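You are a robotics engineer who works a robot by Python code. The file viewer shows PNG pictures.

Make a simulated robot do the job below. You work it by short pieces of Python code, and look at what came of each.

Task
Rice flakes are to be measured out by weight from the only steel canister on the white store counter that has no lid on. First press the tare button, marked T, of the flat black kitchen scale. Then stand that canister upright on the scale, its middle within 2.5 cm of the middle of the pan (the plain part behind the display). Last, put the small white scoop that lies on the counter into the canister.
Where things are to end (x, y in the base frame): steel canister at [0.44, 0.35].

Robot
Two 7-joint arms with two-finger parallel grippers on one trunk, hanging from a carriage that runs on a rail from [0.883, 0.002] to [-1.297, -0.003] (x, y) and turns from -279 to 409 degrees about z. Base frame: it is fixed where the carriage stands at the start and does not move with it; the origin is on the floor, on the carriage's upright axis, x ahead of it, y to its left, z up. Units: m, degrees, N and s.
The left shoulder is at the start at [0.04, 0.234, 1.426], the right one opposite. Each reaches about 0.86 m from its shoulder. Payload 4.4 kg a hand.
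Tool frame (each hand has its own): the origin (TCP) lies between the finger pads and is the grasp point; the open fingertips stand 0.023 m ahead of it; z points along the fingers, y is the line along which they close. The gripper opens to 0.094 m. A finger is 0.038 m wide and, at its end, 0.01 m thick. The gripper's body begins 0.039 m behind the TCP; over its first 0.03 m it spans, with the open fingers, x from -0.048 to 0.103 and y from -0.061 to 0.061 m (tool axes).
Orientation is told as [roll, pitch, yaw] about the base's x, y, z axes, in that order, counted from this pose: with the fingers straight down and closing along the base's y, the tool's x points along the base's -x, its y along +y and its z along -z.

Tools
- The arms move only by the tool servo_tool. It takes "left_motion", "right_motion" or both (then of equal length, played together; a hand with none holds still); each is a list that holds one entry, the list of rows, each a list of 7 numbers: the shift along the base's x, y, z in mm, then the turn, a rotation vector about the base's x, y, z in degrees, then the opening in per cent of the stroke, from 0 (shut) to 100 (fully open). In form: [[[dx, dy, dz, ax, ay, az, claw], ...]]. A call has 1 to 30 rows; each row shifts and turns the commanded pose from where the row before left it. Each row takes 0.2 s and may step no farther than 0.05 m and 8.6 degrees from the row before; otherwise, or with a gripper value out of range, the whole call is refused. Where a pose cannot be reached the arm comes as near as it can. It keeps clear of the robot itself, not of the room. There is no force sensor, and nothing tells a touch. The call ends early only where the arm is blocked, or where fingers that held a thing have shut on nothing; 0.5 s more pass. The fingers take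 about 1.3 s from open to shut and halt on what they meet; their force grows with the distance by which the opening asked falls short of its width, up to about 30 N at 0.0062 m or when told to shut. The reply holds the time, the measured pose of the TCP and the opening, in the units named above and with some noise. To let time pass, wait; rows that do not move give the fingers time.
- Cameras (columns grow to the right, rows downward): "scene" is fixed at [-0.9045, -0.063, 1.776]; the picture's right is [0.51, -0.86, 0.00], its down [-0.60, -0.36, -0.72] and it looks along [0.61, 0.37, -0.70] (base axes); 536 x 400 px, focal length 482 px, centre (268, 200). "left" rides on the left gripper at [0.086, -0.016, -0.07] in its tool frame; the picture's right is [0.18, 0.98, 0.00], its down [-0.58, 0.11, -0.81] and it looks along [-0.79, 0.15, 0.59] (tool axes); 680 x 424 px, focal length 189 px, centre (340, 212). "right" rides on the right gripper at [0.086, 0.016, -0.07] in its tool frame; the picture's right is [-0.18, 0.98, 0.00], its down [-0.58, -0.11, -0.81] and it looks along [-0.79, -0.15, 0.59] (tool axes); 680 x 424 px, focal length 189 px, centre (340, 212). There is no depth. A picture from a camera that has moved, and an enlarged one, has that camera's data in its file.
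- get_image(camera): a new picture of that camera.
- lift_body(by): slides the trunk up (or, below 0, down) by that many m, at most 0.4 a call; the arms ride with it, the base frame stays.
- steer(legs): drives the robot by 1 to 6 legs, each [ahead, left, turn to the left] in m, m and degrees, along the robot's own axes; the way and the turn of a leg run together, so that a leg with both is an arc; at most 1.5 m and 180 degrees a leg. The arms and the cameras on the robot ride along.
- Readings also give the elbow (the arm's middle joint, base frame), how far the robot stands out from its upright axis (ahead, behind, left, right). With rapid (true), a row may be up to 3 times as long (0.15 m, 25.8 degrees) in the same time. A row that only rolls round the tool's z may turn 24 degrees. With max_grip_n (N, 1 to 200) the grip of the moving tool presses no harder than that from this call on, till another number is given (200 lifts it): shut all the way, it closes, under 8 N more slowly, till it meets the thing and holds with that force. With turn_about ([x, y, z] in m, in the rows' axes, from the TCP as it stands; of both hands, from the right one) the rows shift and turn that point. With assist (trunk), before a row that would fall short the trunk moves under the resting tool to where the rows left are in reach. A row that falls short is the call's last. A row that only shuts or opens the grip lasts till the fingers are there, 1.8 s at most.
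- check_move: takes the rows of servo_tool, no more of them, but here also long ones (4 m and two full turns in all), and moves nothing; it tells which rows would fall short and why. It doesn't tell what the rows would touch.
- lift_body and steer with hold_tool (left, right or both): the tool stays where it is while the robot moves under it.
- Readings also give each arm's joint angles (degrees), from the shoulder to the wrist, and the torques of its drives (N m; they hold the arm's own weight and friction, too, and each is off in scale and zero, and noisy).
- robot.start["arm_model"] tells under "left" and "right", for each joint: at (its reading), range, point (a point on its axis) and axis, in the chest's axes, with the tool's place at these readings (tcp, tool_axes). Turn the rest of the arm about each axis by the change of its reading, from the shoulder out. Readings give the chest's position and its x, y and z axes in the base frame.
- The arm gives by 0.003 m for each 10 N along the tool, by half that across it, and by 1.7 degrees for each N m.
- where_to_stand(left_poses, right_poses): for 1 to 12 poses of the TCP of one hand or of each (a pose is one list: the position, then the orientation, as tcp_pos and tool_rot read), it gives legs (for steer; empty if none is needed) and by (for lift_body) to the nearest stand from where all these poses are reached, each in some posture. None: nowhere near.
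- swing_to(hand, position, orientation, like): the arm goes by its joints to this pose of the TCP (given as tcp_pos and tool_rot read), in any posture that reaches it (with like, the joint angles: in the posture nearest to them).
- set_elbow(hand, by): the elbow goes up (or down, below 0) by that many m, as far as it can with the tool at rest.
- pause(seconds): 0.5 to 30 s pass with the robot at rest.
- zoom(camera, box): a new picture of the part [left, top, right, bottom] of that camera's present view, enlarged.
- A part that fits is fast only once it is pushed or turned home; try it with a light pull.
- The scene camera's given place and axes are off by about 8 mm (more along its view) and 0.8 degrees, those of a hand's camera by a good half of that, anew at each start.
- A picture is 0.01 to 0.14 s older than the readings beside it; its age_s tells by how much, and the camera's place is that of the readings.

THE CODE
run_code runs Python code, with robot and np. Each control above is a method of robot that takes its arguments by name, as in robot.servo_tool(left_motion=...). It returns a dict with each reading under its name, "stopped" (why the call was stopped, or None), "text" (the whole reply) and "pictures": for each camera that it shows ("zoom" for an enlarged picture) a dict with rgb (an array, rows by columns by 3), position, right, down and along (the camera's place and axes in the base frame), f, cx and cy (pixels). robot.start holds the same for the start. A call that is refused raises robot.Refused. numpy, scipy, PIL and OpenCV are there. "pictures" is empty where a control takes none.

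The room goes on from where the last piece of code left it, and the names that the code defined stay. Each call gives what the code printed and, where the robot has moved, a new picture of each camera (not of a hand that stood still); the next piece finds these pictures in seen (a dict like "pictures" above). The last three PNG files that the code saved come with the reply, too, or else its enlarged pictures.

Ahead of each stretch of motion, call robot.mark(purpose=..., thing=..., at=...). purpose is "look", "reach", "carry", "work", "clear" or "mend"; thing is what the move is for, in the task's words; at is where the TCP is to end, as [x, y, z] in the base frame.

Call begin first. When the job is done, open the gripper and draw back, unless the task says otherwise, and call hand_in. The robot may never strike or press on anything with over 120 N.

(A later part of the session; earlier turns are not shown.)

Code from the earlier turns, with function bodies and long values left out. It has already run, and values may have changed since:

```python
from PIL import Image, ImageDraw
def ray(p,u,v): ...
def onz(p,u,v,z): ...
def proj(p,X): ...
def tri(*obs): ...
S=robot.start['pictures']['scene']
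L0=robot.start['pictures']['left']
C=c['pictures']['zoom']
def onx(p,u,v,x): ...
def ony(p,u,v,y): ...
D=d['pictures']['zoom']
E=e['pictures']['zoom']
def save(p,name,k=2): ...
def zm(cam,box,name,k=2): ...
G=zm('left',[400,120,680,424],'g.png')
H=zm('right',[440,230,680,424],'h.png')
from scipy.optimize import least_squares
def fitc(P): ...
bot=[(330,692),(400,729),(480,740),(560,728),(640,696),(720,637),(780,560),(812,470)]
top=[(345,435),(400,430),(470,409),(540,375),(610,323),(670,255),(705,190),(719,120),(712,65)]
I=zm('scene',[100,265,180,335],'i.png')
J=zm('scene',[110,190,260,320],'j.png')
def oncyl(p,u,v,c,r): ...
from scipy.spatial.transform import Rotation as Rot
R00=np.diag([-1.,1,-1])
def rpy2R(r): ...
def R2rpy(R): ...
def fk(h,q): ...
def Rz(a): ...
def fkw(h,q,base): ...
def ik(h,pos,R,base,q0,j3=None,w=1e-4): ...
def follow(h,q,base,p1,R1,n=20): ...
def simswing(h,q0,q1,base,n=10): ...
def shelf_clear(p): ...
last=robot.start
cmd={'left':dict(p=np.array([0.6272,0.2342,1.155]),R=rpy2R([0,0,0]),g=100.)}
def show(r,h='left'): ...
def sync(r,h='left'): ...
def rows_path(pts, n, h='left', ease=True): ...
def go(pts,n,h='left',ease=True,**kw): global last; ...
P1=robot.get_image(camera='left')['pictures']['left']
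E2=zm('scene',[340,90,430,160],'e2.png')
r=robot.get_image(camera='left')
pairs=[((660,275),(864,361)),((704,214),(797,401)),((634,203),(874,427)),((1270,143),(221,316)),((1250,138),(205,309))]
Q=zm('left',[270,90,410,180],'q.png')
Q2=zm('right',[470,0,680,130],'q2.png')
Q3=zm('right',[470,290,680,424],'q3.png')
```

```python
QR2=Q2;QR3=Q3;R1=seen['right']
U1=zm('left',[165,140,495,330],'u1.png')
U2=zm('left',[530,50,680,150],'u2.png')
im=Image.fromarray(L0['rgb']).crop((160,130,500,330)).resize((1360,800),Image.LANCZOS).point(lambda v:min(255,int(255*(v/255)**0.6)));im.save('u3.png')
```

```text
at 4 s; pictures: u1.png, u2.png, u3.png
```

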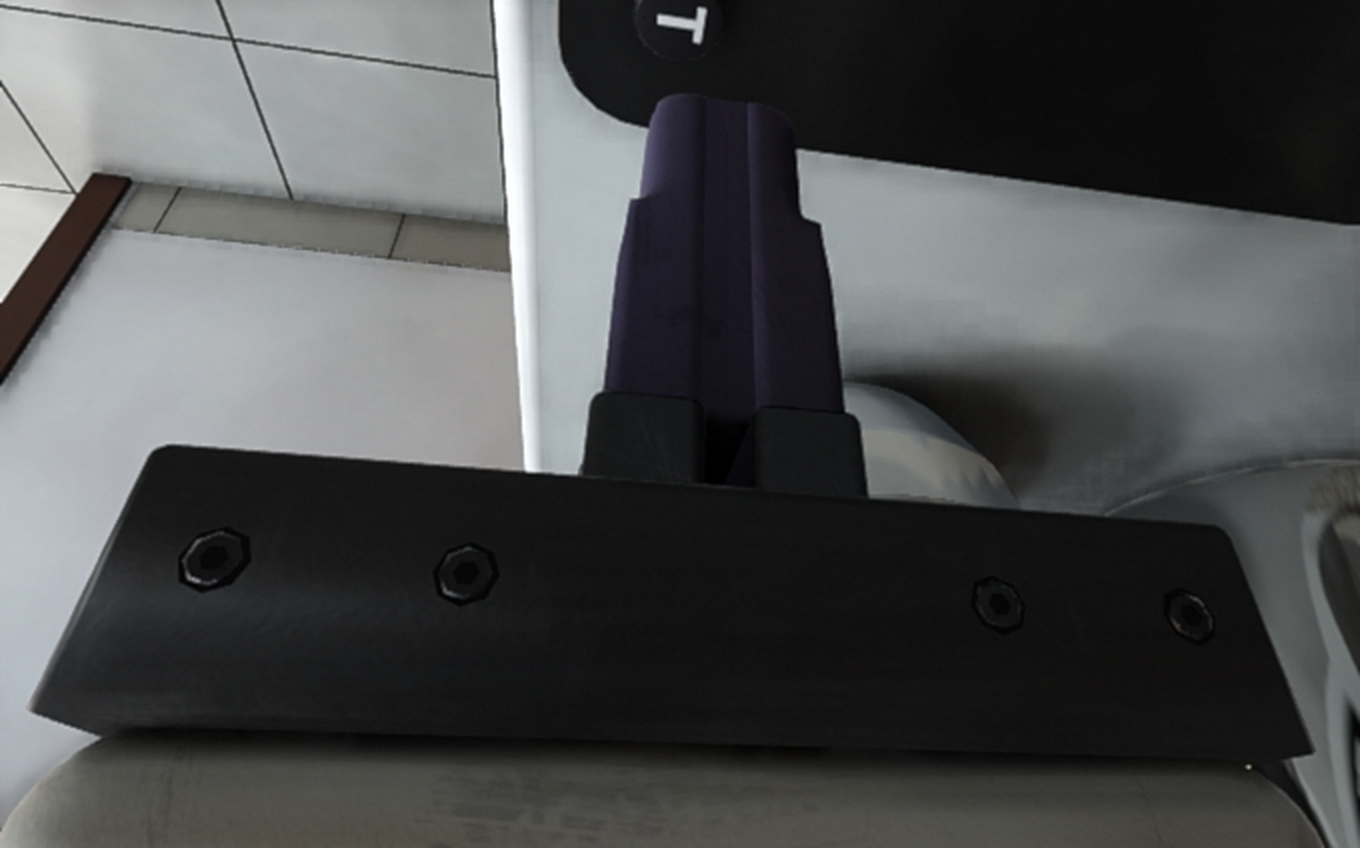

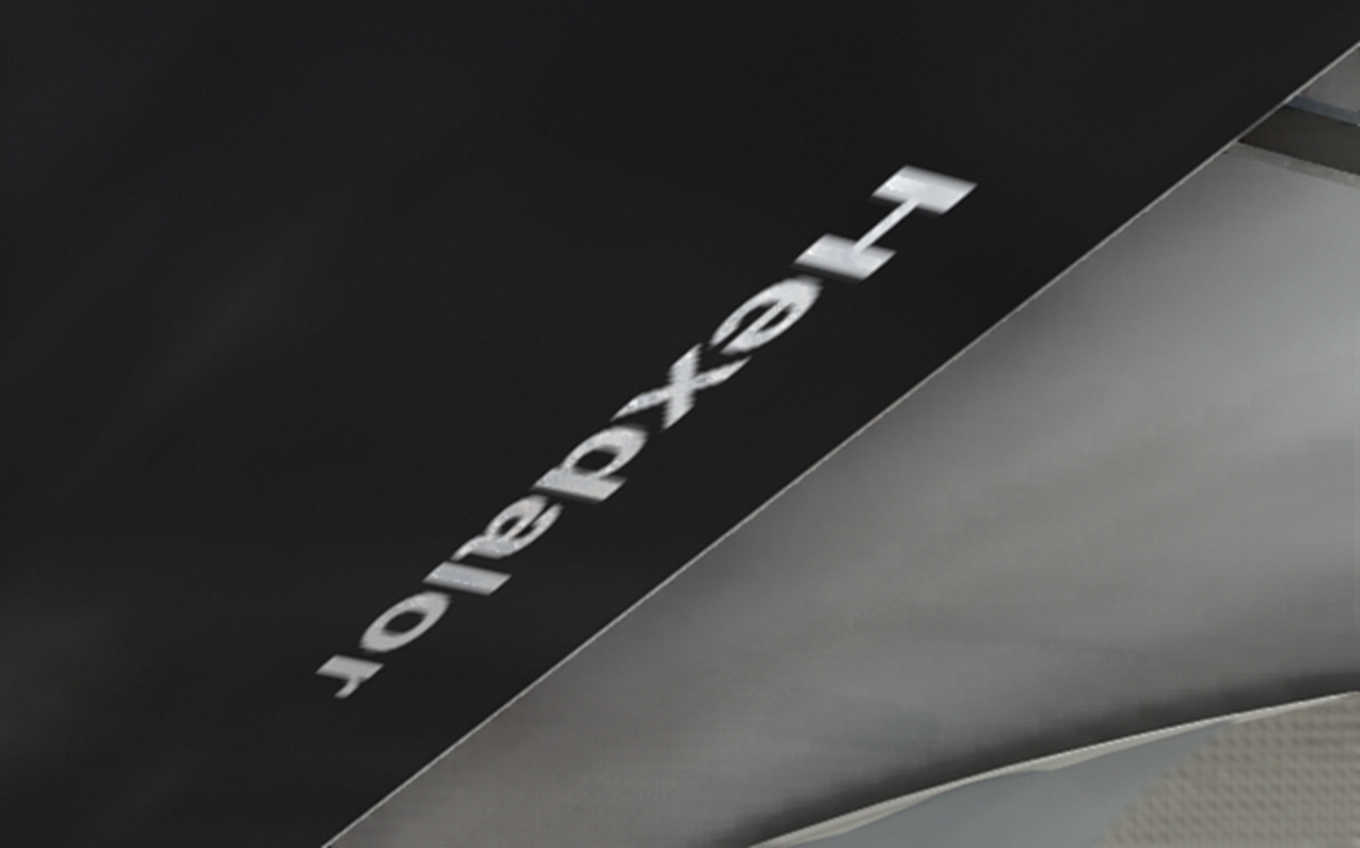

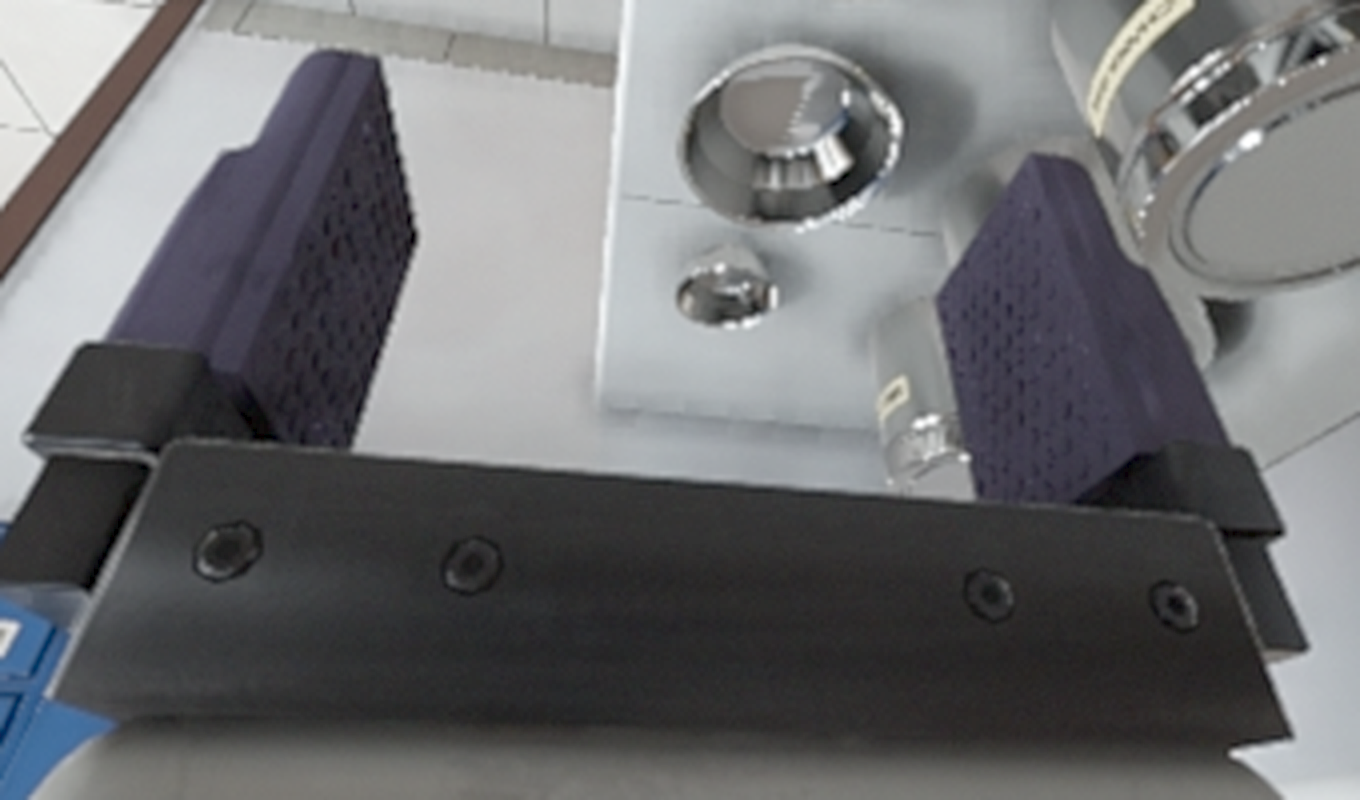

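```python
for u,v in [(1105,1097),(1195,915),(1265,757),(1322,632),(1425,1013),(1478,848),(1521,708)]:print('S',onz(S,u/3,v/3,0))
for u,v in [(190,96),(387,133),(148,240),(303,262),(443,282)]:print('P1',onz(P1,u/2,v/2,0))
save(L0,'l0.png');save(R1,'r1.png');SF=zm('scene',[340,170,536,400],'sf.png')
```

```text
S [0.0649 0.059  0.    ]
S [0.3902 0.0542 0.    ]
S [0.7273 0.0602 0.    ]
S [1.0477 0.0635 0.    ]
S [ 0.4008 -0.2685  0.    ]
S [ 0.7192 -0.2688  0.    ]
S [ 1.0419 -0.2664  0.    ]
P1 [ 0.7721 -0.6154  0.    ]
P1 [ 0.7671 -0.2828  0.    ]
P1 [ 1.1061 -0.9414  0.    ]
P1 [ 1.1013 -0.6076  0.    ]
P1 [ 1.0969 -0.2765 -0.    ]
at 4 s; pictures: l0.png, r1.png, sf.png
```

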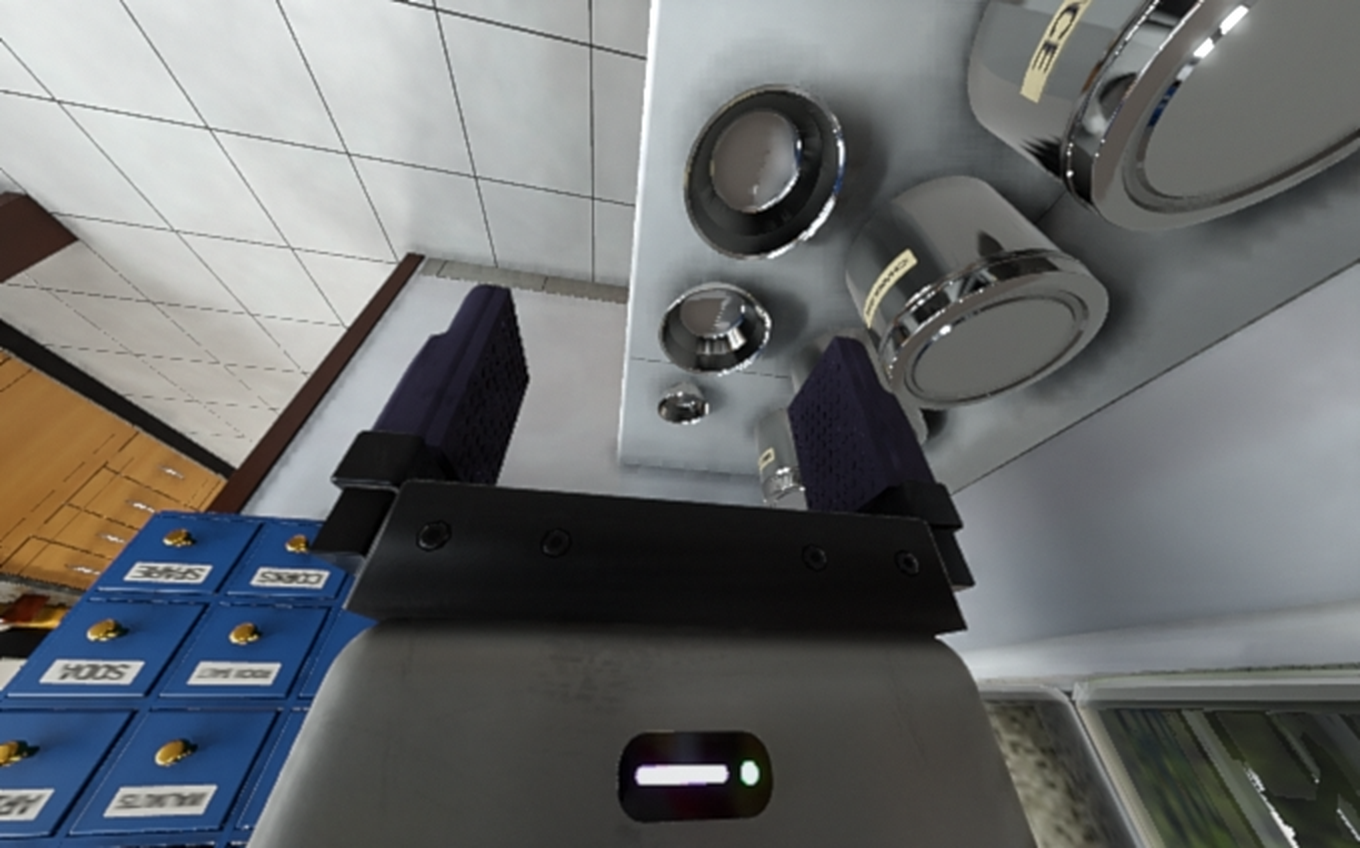

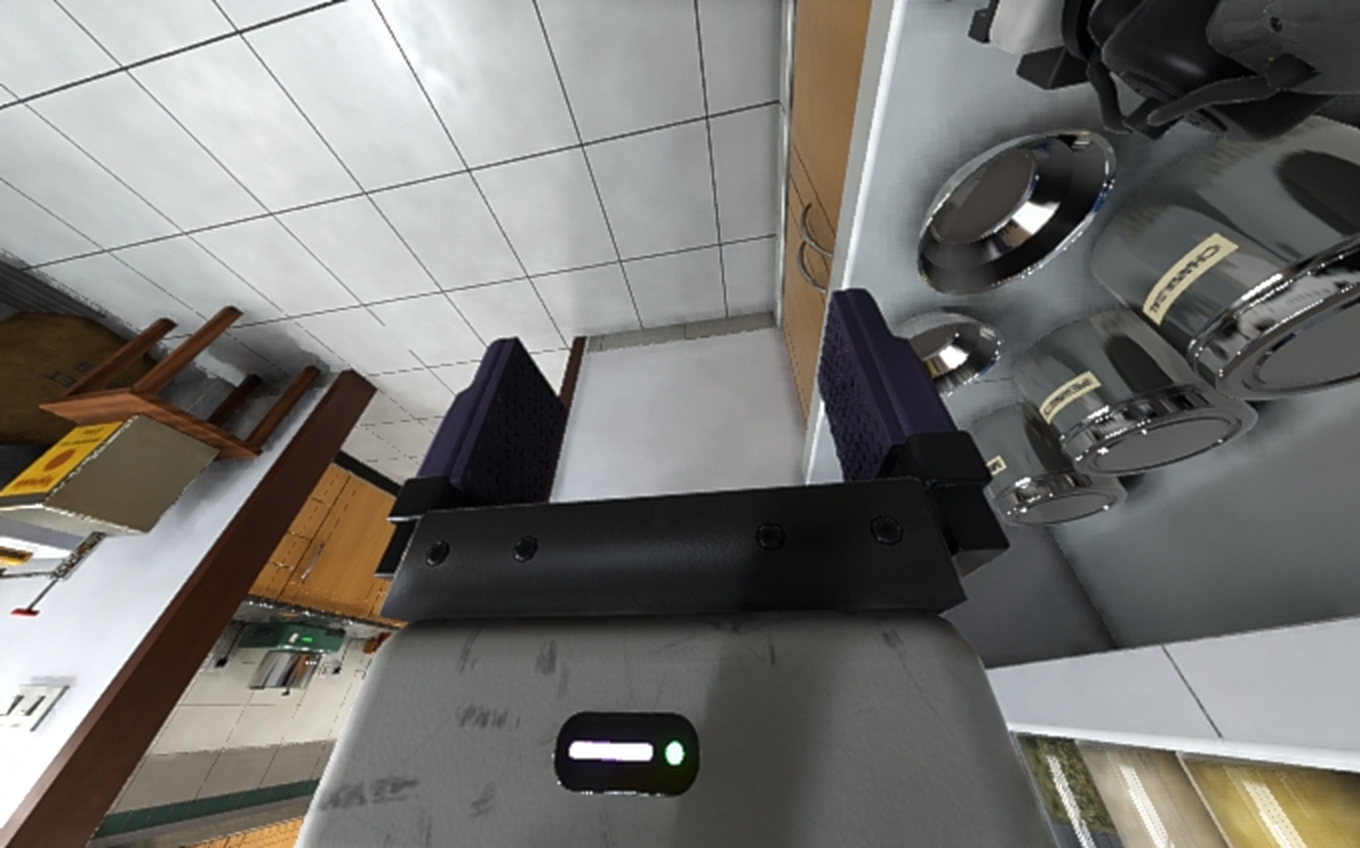

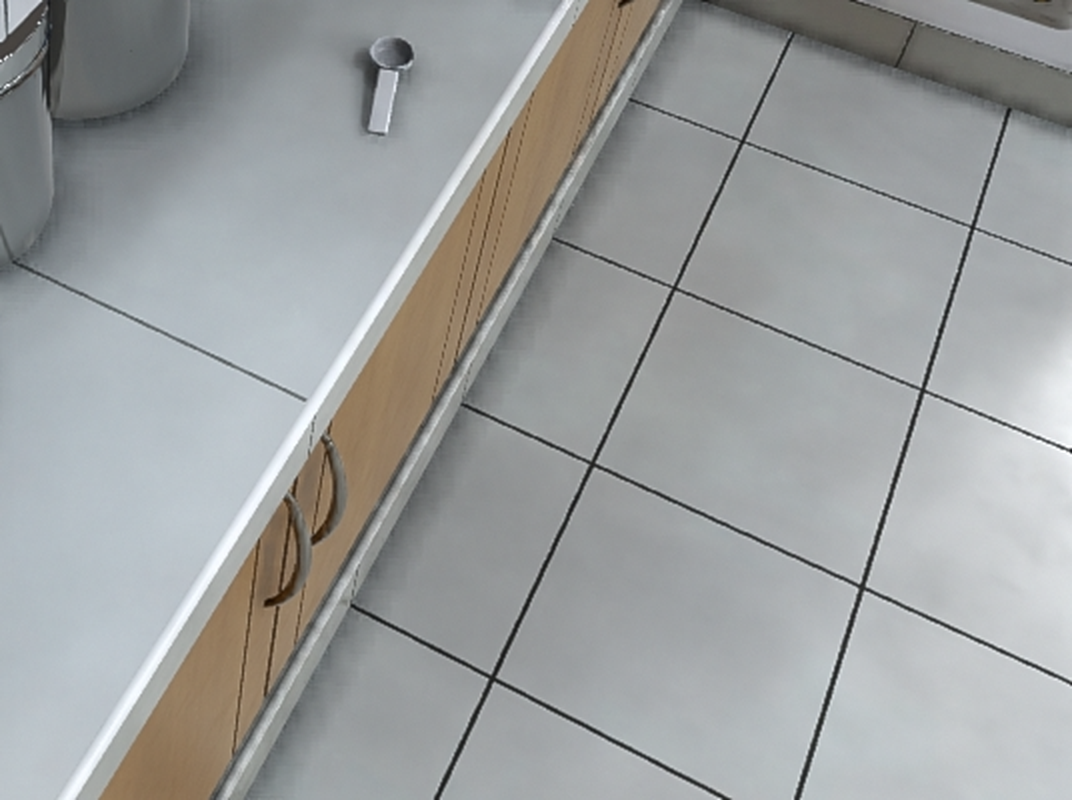

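```python
CAL={'S':np.zeros(6),'L':np.zeros(6),'R':np.zeros(6)}
def cor(p,k,c=None):
    c=CAL[k] if c is None else c
    M=np.array([p['right'],p['down'],p['along']]).T;M2=M@Rot.from_rotvec(c[3:]).as_matrix()
    q=dict(p);q.update(position=np.array(p['position'])+M@c[:3],right=M2[:,0],down=M2[:,1],along=M2[:,2]);return q
fl=[('S',SF,[(493,679),(593,464),(675,288),(744,141),(863,588),(924,390),(972,227)]),
    ('L',P1,[(190,96),(387,133),(148,240),(303,262),(443,282)]),
    ('L',L0,[(436,9),(591,45),(56,100),(209,128),(348,153),(475,176),(593,197),(174,230),(291,247)]),
    ('R',R1,[(123,68),(240,32),(273,213),(364,192),(468,169),(582,144),(708,117),(528,276),(621,261),(721,244),(443,290)])]
FL=[]
for k,p,uv in fl:
    for u,v in uv:
        X=onz(p,u/2,v/2,0);FL.append((k,p,u/2,v/2,round((X[0]-0.76)/0.33),round((X[1]-0.05)/0.33)))
scalepts=[[('L',Q,789,159),('S',E,797,401),('S',E2,583,629)],[('L',Q,467,101),('S',E,874,427),('S',E2,655,653)],
          [('L',U2,976,185),('S',E,205,309)],[('L',U2,908,166),('S',E,221,317)],[('L',U2,405,622),('S',E,266,252)]]
Ttool=np.array([0.6272,0.2342,1.155])
Lt=dict(L0);
fing=[((0.019,-0.047,0.023),(379,57)),((-0.019,-0.047,0.023),(419,237)),((0.019,0.047,0.023),(1031,152)),((-0.019,0.047,0.023),(936,300))]
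Mt=R00.T@np.array([L0['right'],L0['down'],L0['along']]).T
Lt.update(position=np.array([0.086,-0.016,-0.07]),right=Mt[:,0],down=Mt[:,1],along=Mt[:,2])
print([(proj(Lt,X)[0].round(1),(160+u/4,130+v/4)) for X,(u,v) in fing])
def line_res(p,u,v,X0,dirn):
    o,d=ray(p,u,v);n=np.cross(X0-o,dirn);n/=np.linalg.norm(n);return n@d
def res(x):
    c={'S':x[:6],'L':x[6:12],'R':x[12:18]};x0,y0,t,yaw,zs,zc,ysh,zsh,xs,ds=x[18:28];pts=x[28:].reshape(-1,2)
    Ry=Rot.from_euler('z',yaw).as_matrix();r=[]
    r+=list(c['S'][:3]/[0.005,0.005,0.01])+list(c['S'][3:]/0.01)
    for k in 'LR':r+=list(c[k][:3]/0.003)+list(c[k][3:]/0.006)
    def ang(k,p,X,u,v,s):return list((proj(cor(p,k,c[k]),X)[0]-[u,v])/p['f']/s)
    for k,p,u,v,i,j in FL:r+=ang(k,p,np.array([x0,y0,0])+Ry@[i*t,j*t,0],u,v,0.0008 if k=='S' else 0.004)
    for P_,ob in zip(pts,scalepts):
        for k,p,u,v in ob:r+=ang(k,p,[P_[0],P_[1],zs],u/2,v/2,0.0004 if k=='S' else 0.004)
    for X,(u,v) in fing:r+=ang('L',Lt,X,160+u/4,130+v/4,0.012)
    ex=Ry[:,0];ey=Ry[:,1]
    for k,p,u,v in [('S',D,760,2),('S',D,5,770),('S',J,750,2),('S',C,146,276),('R',H,472,354),('R',H,724,248),('R',QR3,178,283),('R',QR3,1355,112),('L',G,794,354),('L',G,1358,28)]:
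        r.append(line_res(cor(p,k,c[k]),u/2,v/2,np.array([0,ysh,zsh]),ex)/(0.0008 if k=='S' else 0.004))
    for k,p,u,v,i in [('S',E,2,301,0),('S',E,112,340,0),('S',E,855,599,0),('S',J,825,341,-1),('S',SF,304,400,-1),('S',C,340,336,1),('S',C,436,360,1),('L',G,344,164,1),('L',G,562,191,1)]:
        r.append(line_res(cor(p,k,c[k]),u/2,v/2,np.array([xs+i*ds,0.3,zc]),ey)/(0.0008 if k=='S' else 0.003))
    r.append((zs-zc-0.02)/0.01)
    return np.array(r)
x0=np.r_[np.zeros(18),0.76,0.05,0.33,0,0.768,0.75,0.355,1.155,0.4,0.58,[0.47,0.255,0.47,0.23,0.42,0.42,0.42,0.41,0.46,0.41]]
s=least_squares(res,x0,loss='soft_l1',x_scale=0.01);x=s.x
sd=np.sqrt(np.diag(np.linalg.inv(s.jac.T@s.jac)))
print('rms',np.sqrt(np.mean(res(x)**2)));print(x[:18].reshape(3,6));print(x[18:28],sd[18:28]);print(x[28:])
CAL={'S':x[:6],'L':x[6:12],'R':x[12:18]};zs,zc=x[22],x[23]
print('T',onz(cor(Q,'L'),586/2,443/2,zs+0.003),onz(cor(E,'S'),865/2,362/2,zs+0.003),tri((cor(Q,'L'),630/2,455/2),(cor(E,'S'),854/2,358/2)))
print(fitc([onz(cor(D,'S'),u/2,v/2,zc) for u,v in bot])[:2])
for z in [0.92,0.94,0.95,0.96]:print(z,fitc([onz(cor(D,'S'),u/2,v/2,z) for u,v in top])[:2])
print('corners',[onz(cor(E,'S'),u/2,v/2,zs)[:2] for u,v in [(303,124),(972,337),(770,655),(62,410)]],'disp',[onz(cor(E,'S'),u/2,v/2,zs)[:2] for u,v in [(797,401),(874,427),(804,537),(723,509)]])
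```

```text
[(array([261.8, 140.1]), (254.75, 144.25)), (array([269.6, 187.5]), (264.75, 189.25)), (array([419.6, 164.9]), (417.75, 168.0)), (array([394.4, 202.7]), (394.0, 205.0))]
rms 0.5330789947981879
[[-0.001  -0.0048 -0.      0.0058  0.0068 -0.0112]
 [ 0.0028 -0.003   0.0021 -0.0061 -0.0053  0.0011]
 [ 0.0002  0.0002  0.0007 -0.002   0.0055 -0.012 ]]
[0.7667 0.0526 0.3333 0.0065 0.7567 0.7383 0.3653 1.146  0.4166 0.5975] [0.0031 0.0022 0.001  0.0036 0.0015 0.0045 0.0033 0.0022 0.0054 0.0022]
[0.4723 0.2573 0.4725 0.2337 0.4209 0.4238 0.421  0.4178 0.4549 0.4201]
T [0.4964 0.2456 0.7597] [0.4964 0.2462 0.7597] (array([0.4969, 0.2495, 0.7595]), [0.000143026788367014, 0.0001430267883671086])
(array([-0.5984,  0.5497]), np.float64(0.10161852021270594))
0.92 (array([-0.5882,  0.569 ]), np.float64(0.10492337569581463))
0.94 (array([-0.5955,  0.5544]), np.float64(0.10248173141294865))
0.95 (array([-0.5991,  0.547 ]), np.float64(0.10126090927151202))
0.96 (array([-0.6028,  0.5397]), np.float64(0.10004008713007712))
corners [array([0.5242, 0.4384]), array([0.5291, 0.2243]), array([0.358 , 0.2223]), array([0.3542, 0.4385])] disp [array([0.472 , 0.2574]), array([0.4721, 0.2338]), array([0.4127, 0.2329]), array([0.4126, 0.2573])]
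at 4 s; pictures: none, as the robot has not moved
```

```python
cmd['left']['p']=np.array(last['left_tcp_pos'])
robot.mark(purpose='reach',thing='tare button T of the kitchen scale',at=[0.497,0.246,0.80])
r=go([([0.497,0.2458,0.80],rpy2R([0,0,0]),0)],3)
P2=robot.get_image(camera='left')['pictures']['left'];save(P2,'p2.png')
Qb=zm('left',[270,90,410,180],'qb.png')
E3=zm('scene',[355,105,435,165],'e3.png')
```

```text
stopped None t 5.1 | tcp [0.501, 0.2461, 0.7979] [0.0, 0.3, -0.1] w 0.0 
 q [75.7, -18.9, 145.0, 70.7, 83.0, 29.8, 125.2] tau [24.16, -1.78, -3.22, 2.58, -0.36, 0.17, -0.06] 
 elbow [0.383, 0.1312, 1.2408] chest [-0.0008, 0.0019, 1.3557] [-0.0026, 0.0017, 0.2]
at 5 s; pictures: scene, left, p2.png, qb.png, e3.png
```

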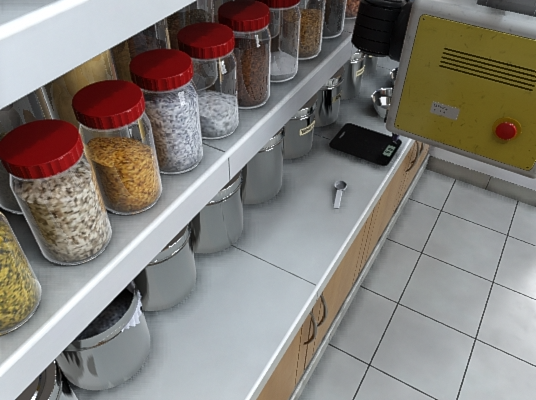

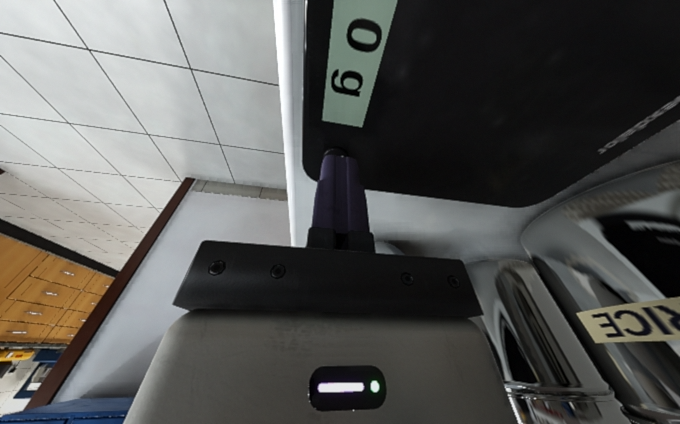

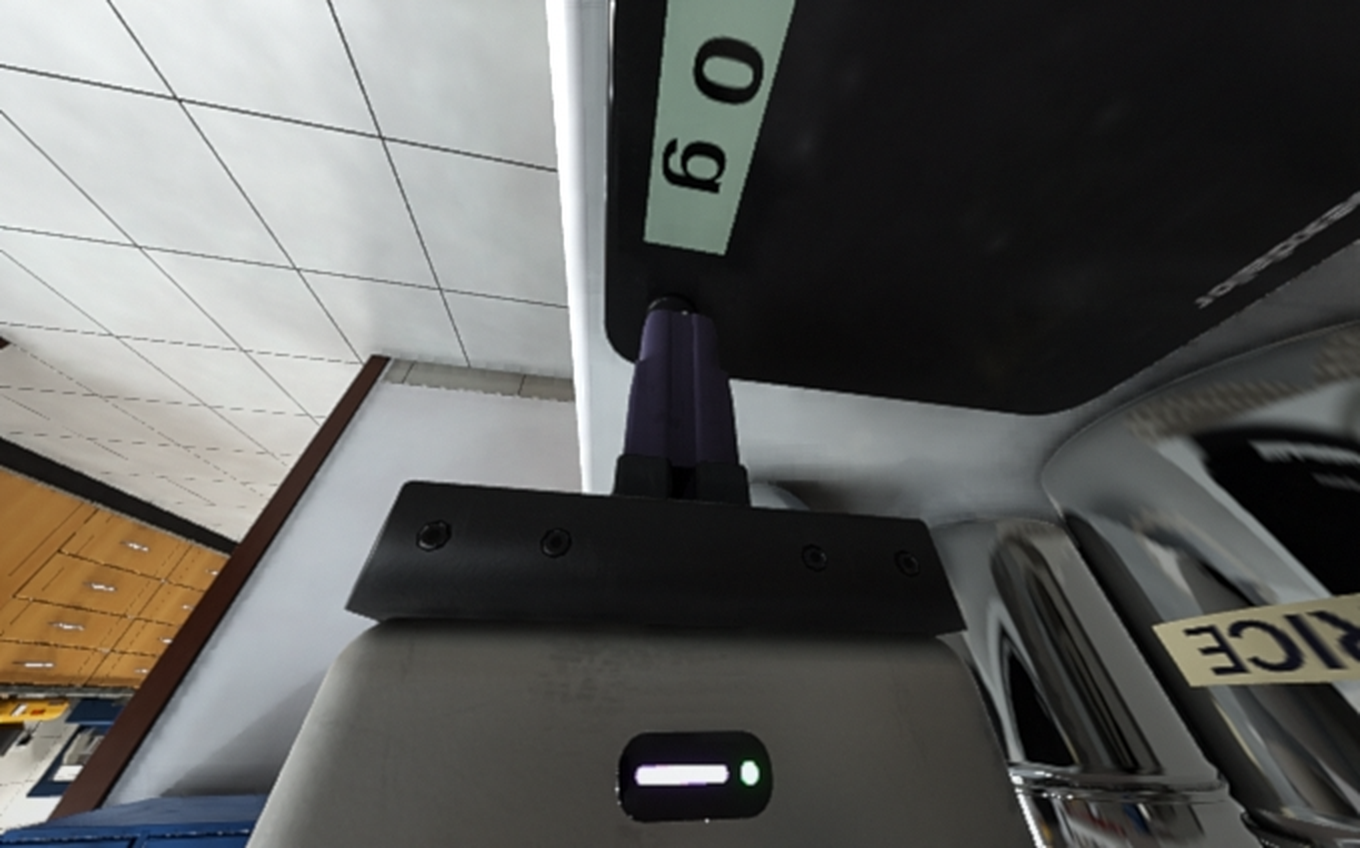

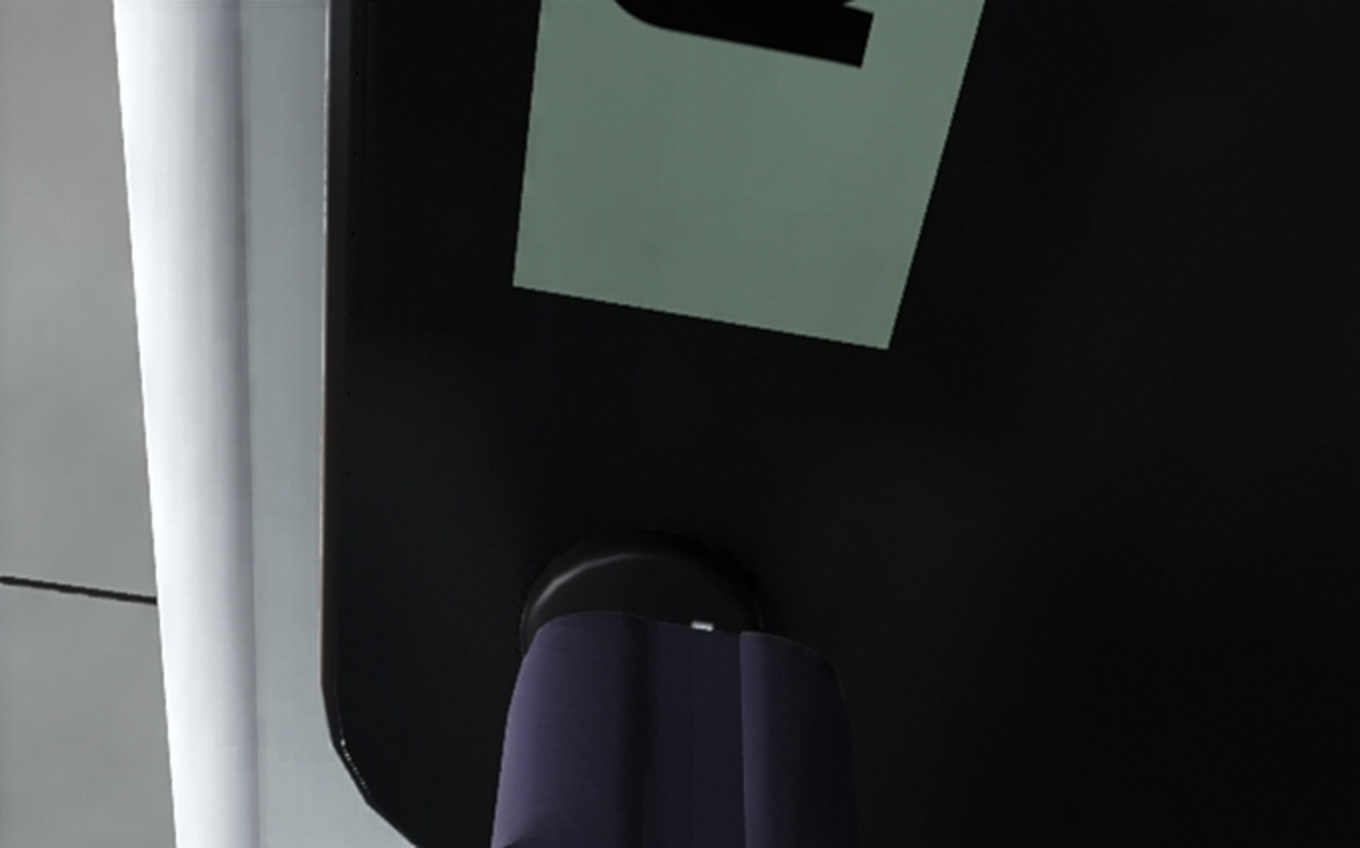

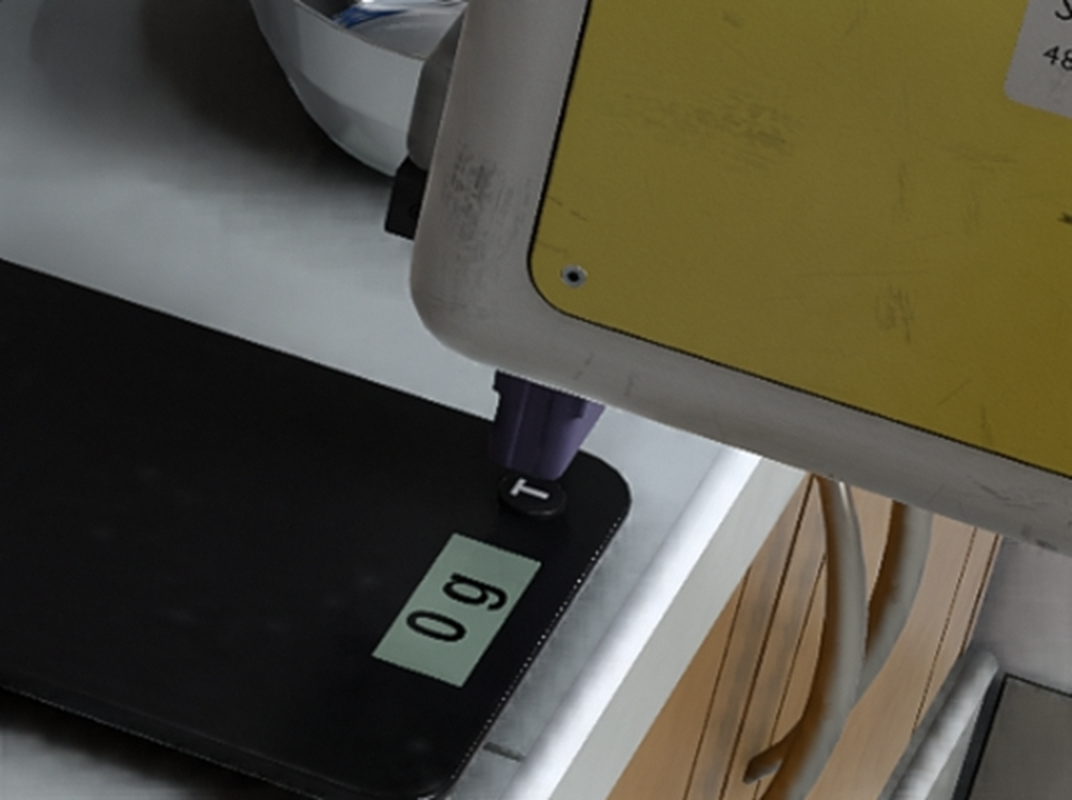

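```python
c1=cor(Q,'L');c2=cor(Qb,'L')
for a_,b__ in [((789,159),(888,349)),((467,101),(513,286)),((637,415),(702,622))]:
    print(tri((c1,a_[0]/2,a_[1]/2),(c2,b__[0]/2,b__[1]/2)))
for z in [0.75,0.755,0.76,0.765]:
    print(z,np.linalg.norm(onz(c1,789/2,159/2,z)-onz(c1,467/2,101/2,z)),np.linalg.norm(onz(c2,888/2,349/2,z)-onz(c2,513/2,286/2,z)))
print(tri((cor(U2,'L'),405/2,622/2),(cor(P2,'L'),1225/2,290/2)))
tp=np.array(last['left_tcp_pos'])
print(proj(cor(E3,'S'),[tp+[-0.019,-0.01,-0.023],tp+[-0.019,0.01,-0.023],tp+[0.019,-0.01,-0.023],tp+[-0.019,0,-0.023]])*2, onx(cor(E3,'S'),524/2,471/2,tp[0]-0.018))
print(Q['position'],Qb['position'])
```

```text
(array([0.4701, 0.2571, 0.7614]), [0.0003148306241008943, 0.0003148306241010498])
(array([0.4717, 0.2338, 0.7585]), [0.00026424558633179234, 0.0002642455863319037])
(array([0.4911, 0.2494, 0.7627]), [0.00027179415191778955, 0.0002717941519178139])
0.75 0.025227553080770203 0.025827801290839187
0.755 0.024358907010215525 0.024721334008225224
0.76 0.023490260939660817 0.023614866725611233
0.765 0.02262161486910611 0.022508399442997328
(array([0.4511, 0.4064, 0.7673]), [0.0003754800452413958, 0.0003754800452413942])
[[559.492  484.4333]
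 [486.1347 459.7739]
 [609.8547 409.9632]
 [522.7336 472.0768]] [0.483  0.2462 0.7746]
[0.4119 0.2358 0.8989] [0.4141 0.2315 0.8704]
at 5 s; pictures: none, as the robot has not moved
```

```python
cmd['left']['p']=np.array([0.5015,0.246,0.798])
robot.mark(purpose='work',thing='tare button T of the kitchen scale',at=[0.497,0.246,0.78])
r=robot.servo_tool(left_motion=[[[-3,0,-6,0,0,0,0],[-1.5,0,-5,0,0,0,0],[0,0,-3,0,0,0,0],[0,0,-2,0,0,0,0],[0,0,-2,0,0,0,0]]]);last=r;show(r)
cmd['left']['p']=cmd['left']['p']+[-0.0045,0,-0.018]
Qc=zm('left',[270,90,410,180],'qc.png')
E4=zm('scene',[355,105,435,165],'e4.png')
```

```text
stopped None t 6.5 | tcp [0.4973, 0.2487, 0.7823] [0.1, 0.2, -0.1] w 0.0 
 q [72.2, -19.6, 141.4, 68.2, 86.1, 31.2, 125.5] tau [22.01, -1.91, -1.74, 3.67, -0.33, 0.39, -0.16] 
 elbow [0.3743, 0.1285, 1.2234] chest [0.0006, 0.0001, 1.3554] [-0.0026, 0.0017, 0.2]
at 7 s; pictures: scene, left, qc.png, e4.png
```

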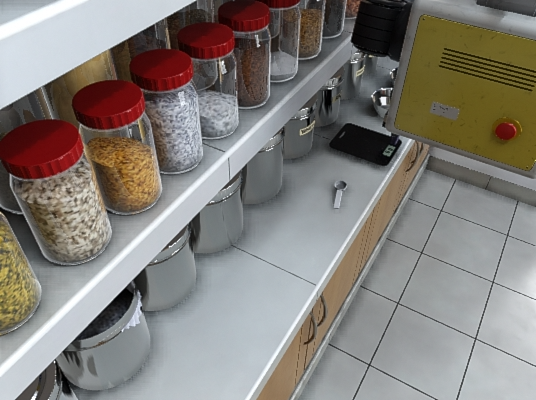

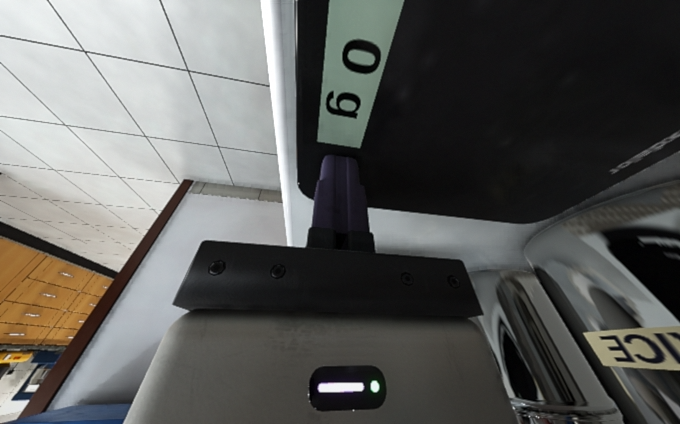

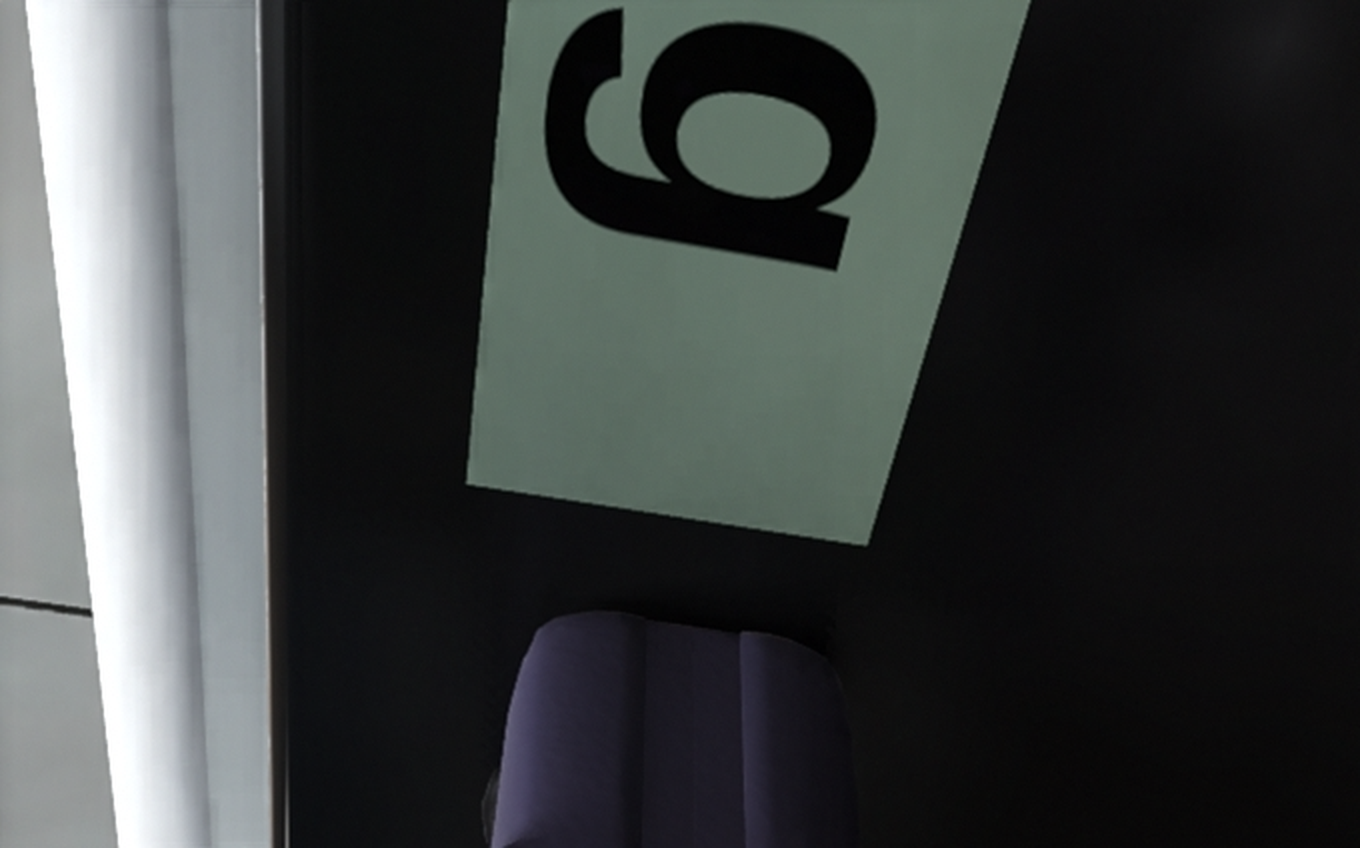

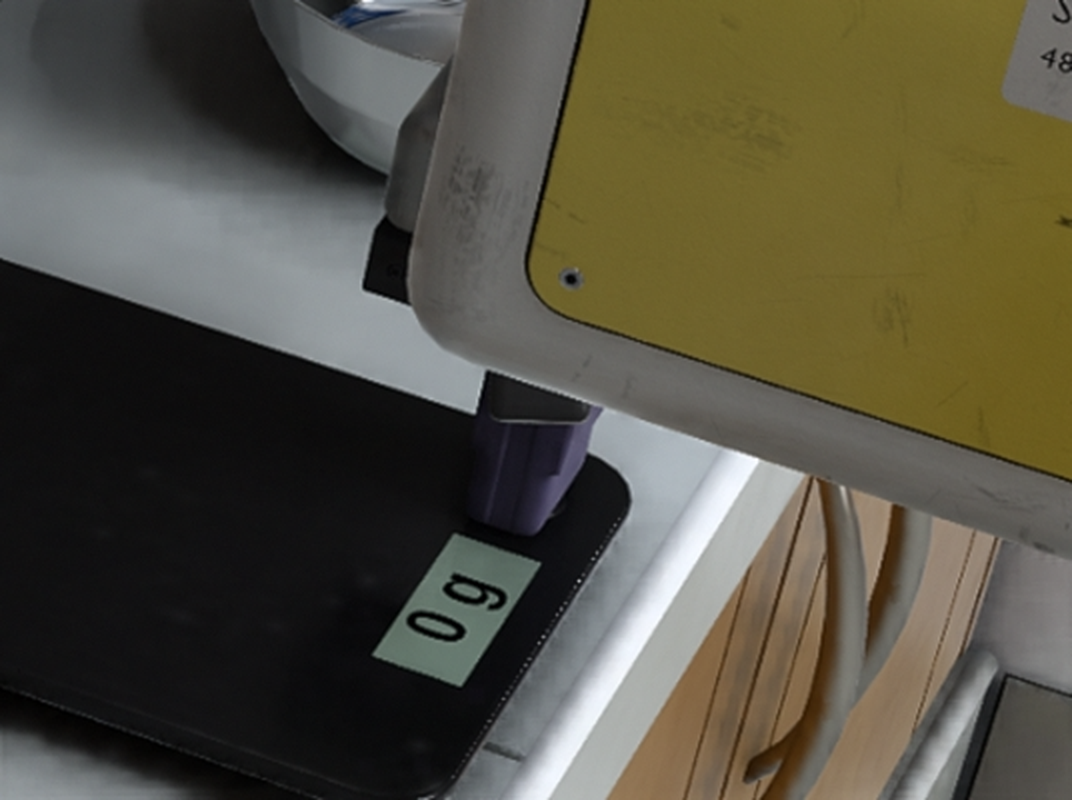

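```python
B1=robot.zoom(camera='left',box=[290,150,380,206])['pictures']['zoom']
r=robot.servo_tool(left_motion=[[[0,0,-1.5,0,0,0,0],[0,0,-1.5,0,0,0,0]]]);last=r;show(r)
cmd['left']['p']=cmd['left']['p']+[0,0,-0.003]
B2=robot.zoom(camera='left',box=[290,150,380,206])['pictures']['zoom']
E5=robot.zoom(camera='scene',box=[355,105,435,165])['pictures']['zoom']
def gam(a,g=0.5):return (255*(a/255.)**g).astype(np.uint8)
Image.fromarray(gam(np.hstack([p['rgb'][215:285,235:305] for p in (E3,E4,E5)]))).resize((1470,490),Image.LANCZOS).save('cmp.png')
Image.fromarray(gam(np.hstack([p['rgb'] for p in (B1,B2)]))).save('cmp2.png')
Qd=zm('left',[270,90,410,180],'qd.png')
```

```text
stopped None t 7.1 | tcp [0.4979, 0.2476, 0.7817] [0.1, 0.2, -0.1] w 0.0 
 q [72.0, -19.5, 141.4, 67.9, 86.0, 31.1, 125.5] tau [19.3, -2.67, -1.69, 2.28, -0.37, 0.16, 0.11] 
 elbow [0.3734, 0.1299, 1.223] chest [0.0006, 0.0001, 1.3556] [-0.0026, 0.0017, 0.2]
at 7 s; pictures: scene, cmp.png, cmp2.png, qd.png
```

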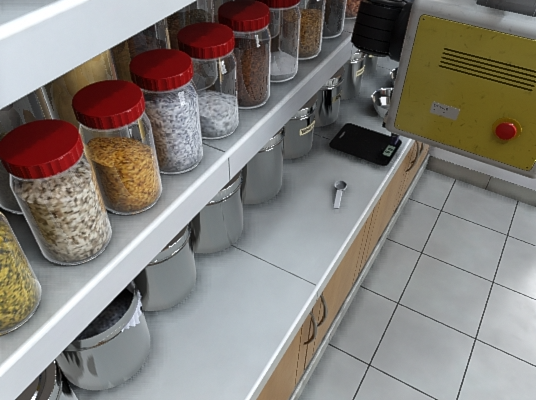

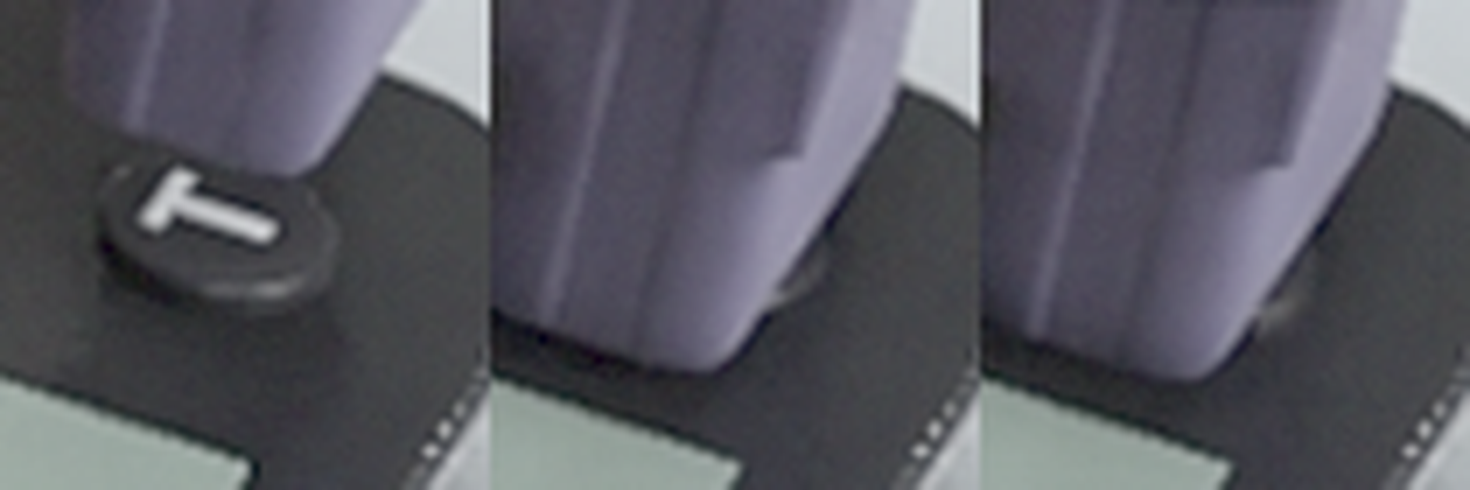

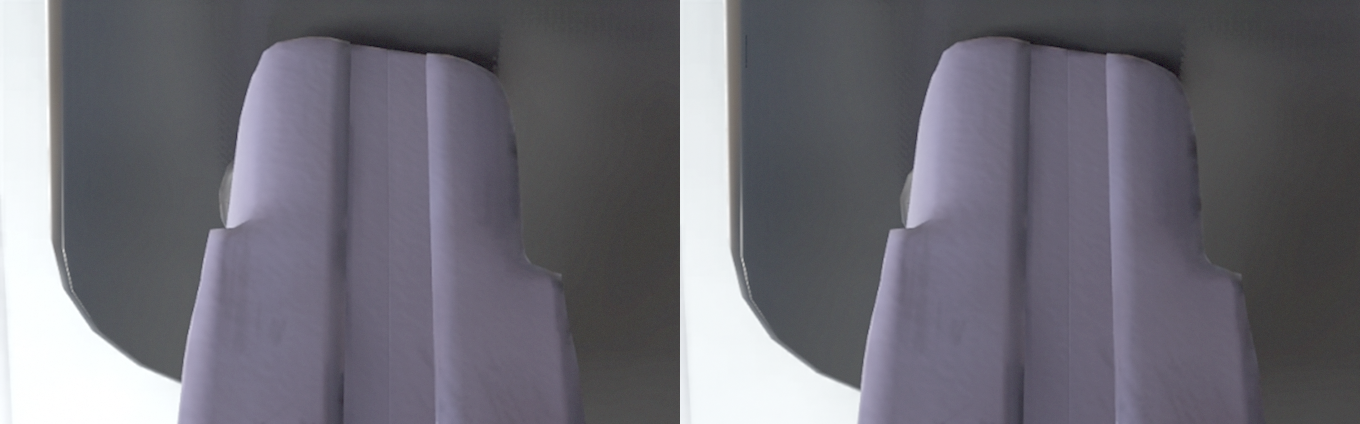

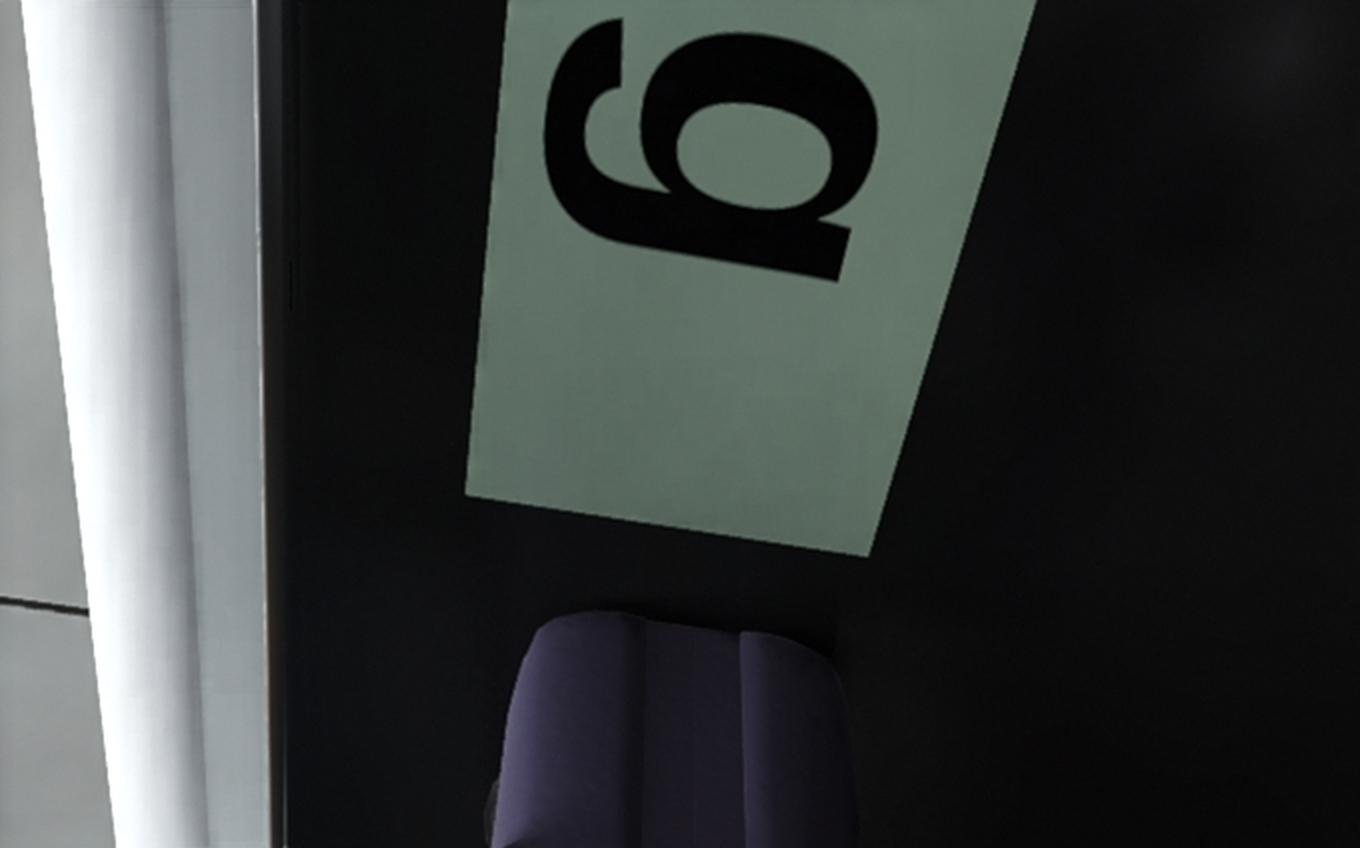

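```python
r=robot.servo_tool(left_motion=[[[0,0,-2,0,0,0,0]]]);last=r;show(r)
cmd['left']['p']=cmd['left']['p']+[0,0,-0.002]
E6=robot.zoom(camera='scene',box=[355,105,435,165])['pictures']['zoom']
Image.fromarray(gam(np.hstack([p['rgb'][215:285,235:305] for p in (E3,E5,E6)]))).resize((1470,490),Image.LANCZOS).save('cmp.png')
Qe=zm('left',[270,90,410,180],'qe.png')
```

```text
stopped None t 7.4 | tcp [0.4979, 0.2477, 0.7816] [0.0, 0.3, -0.1] w 0.0 
 q [71.9, -19.5, 141.2, 67.7, 85.8, 31.4, 125.9] tau [18.05, -0.77, -2.41, 1.55, -0.05, -0.22, 0.02] 
 elbow [0.3734, 0.1299, 1.223] chest [0.0003, 0.0001, 1.3557] [-0.0027, 0.0017, 0.2]
at 7 s; pictures: scene, cmp.png, qe.png
```

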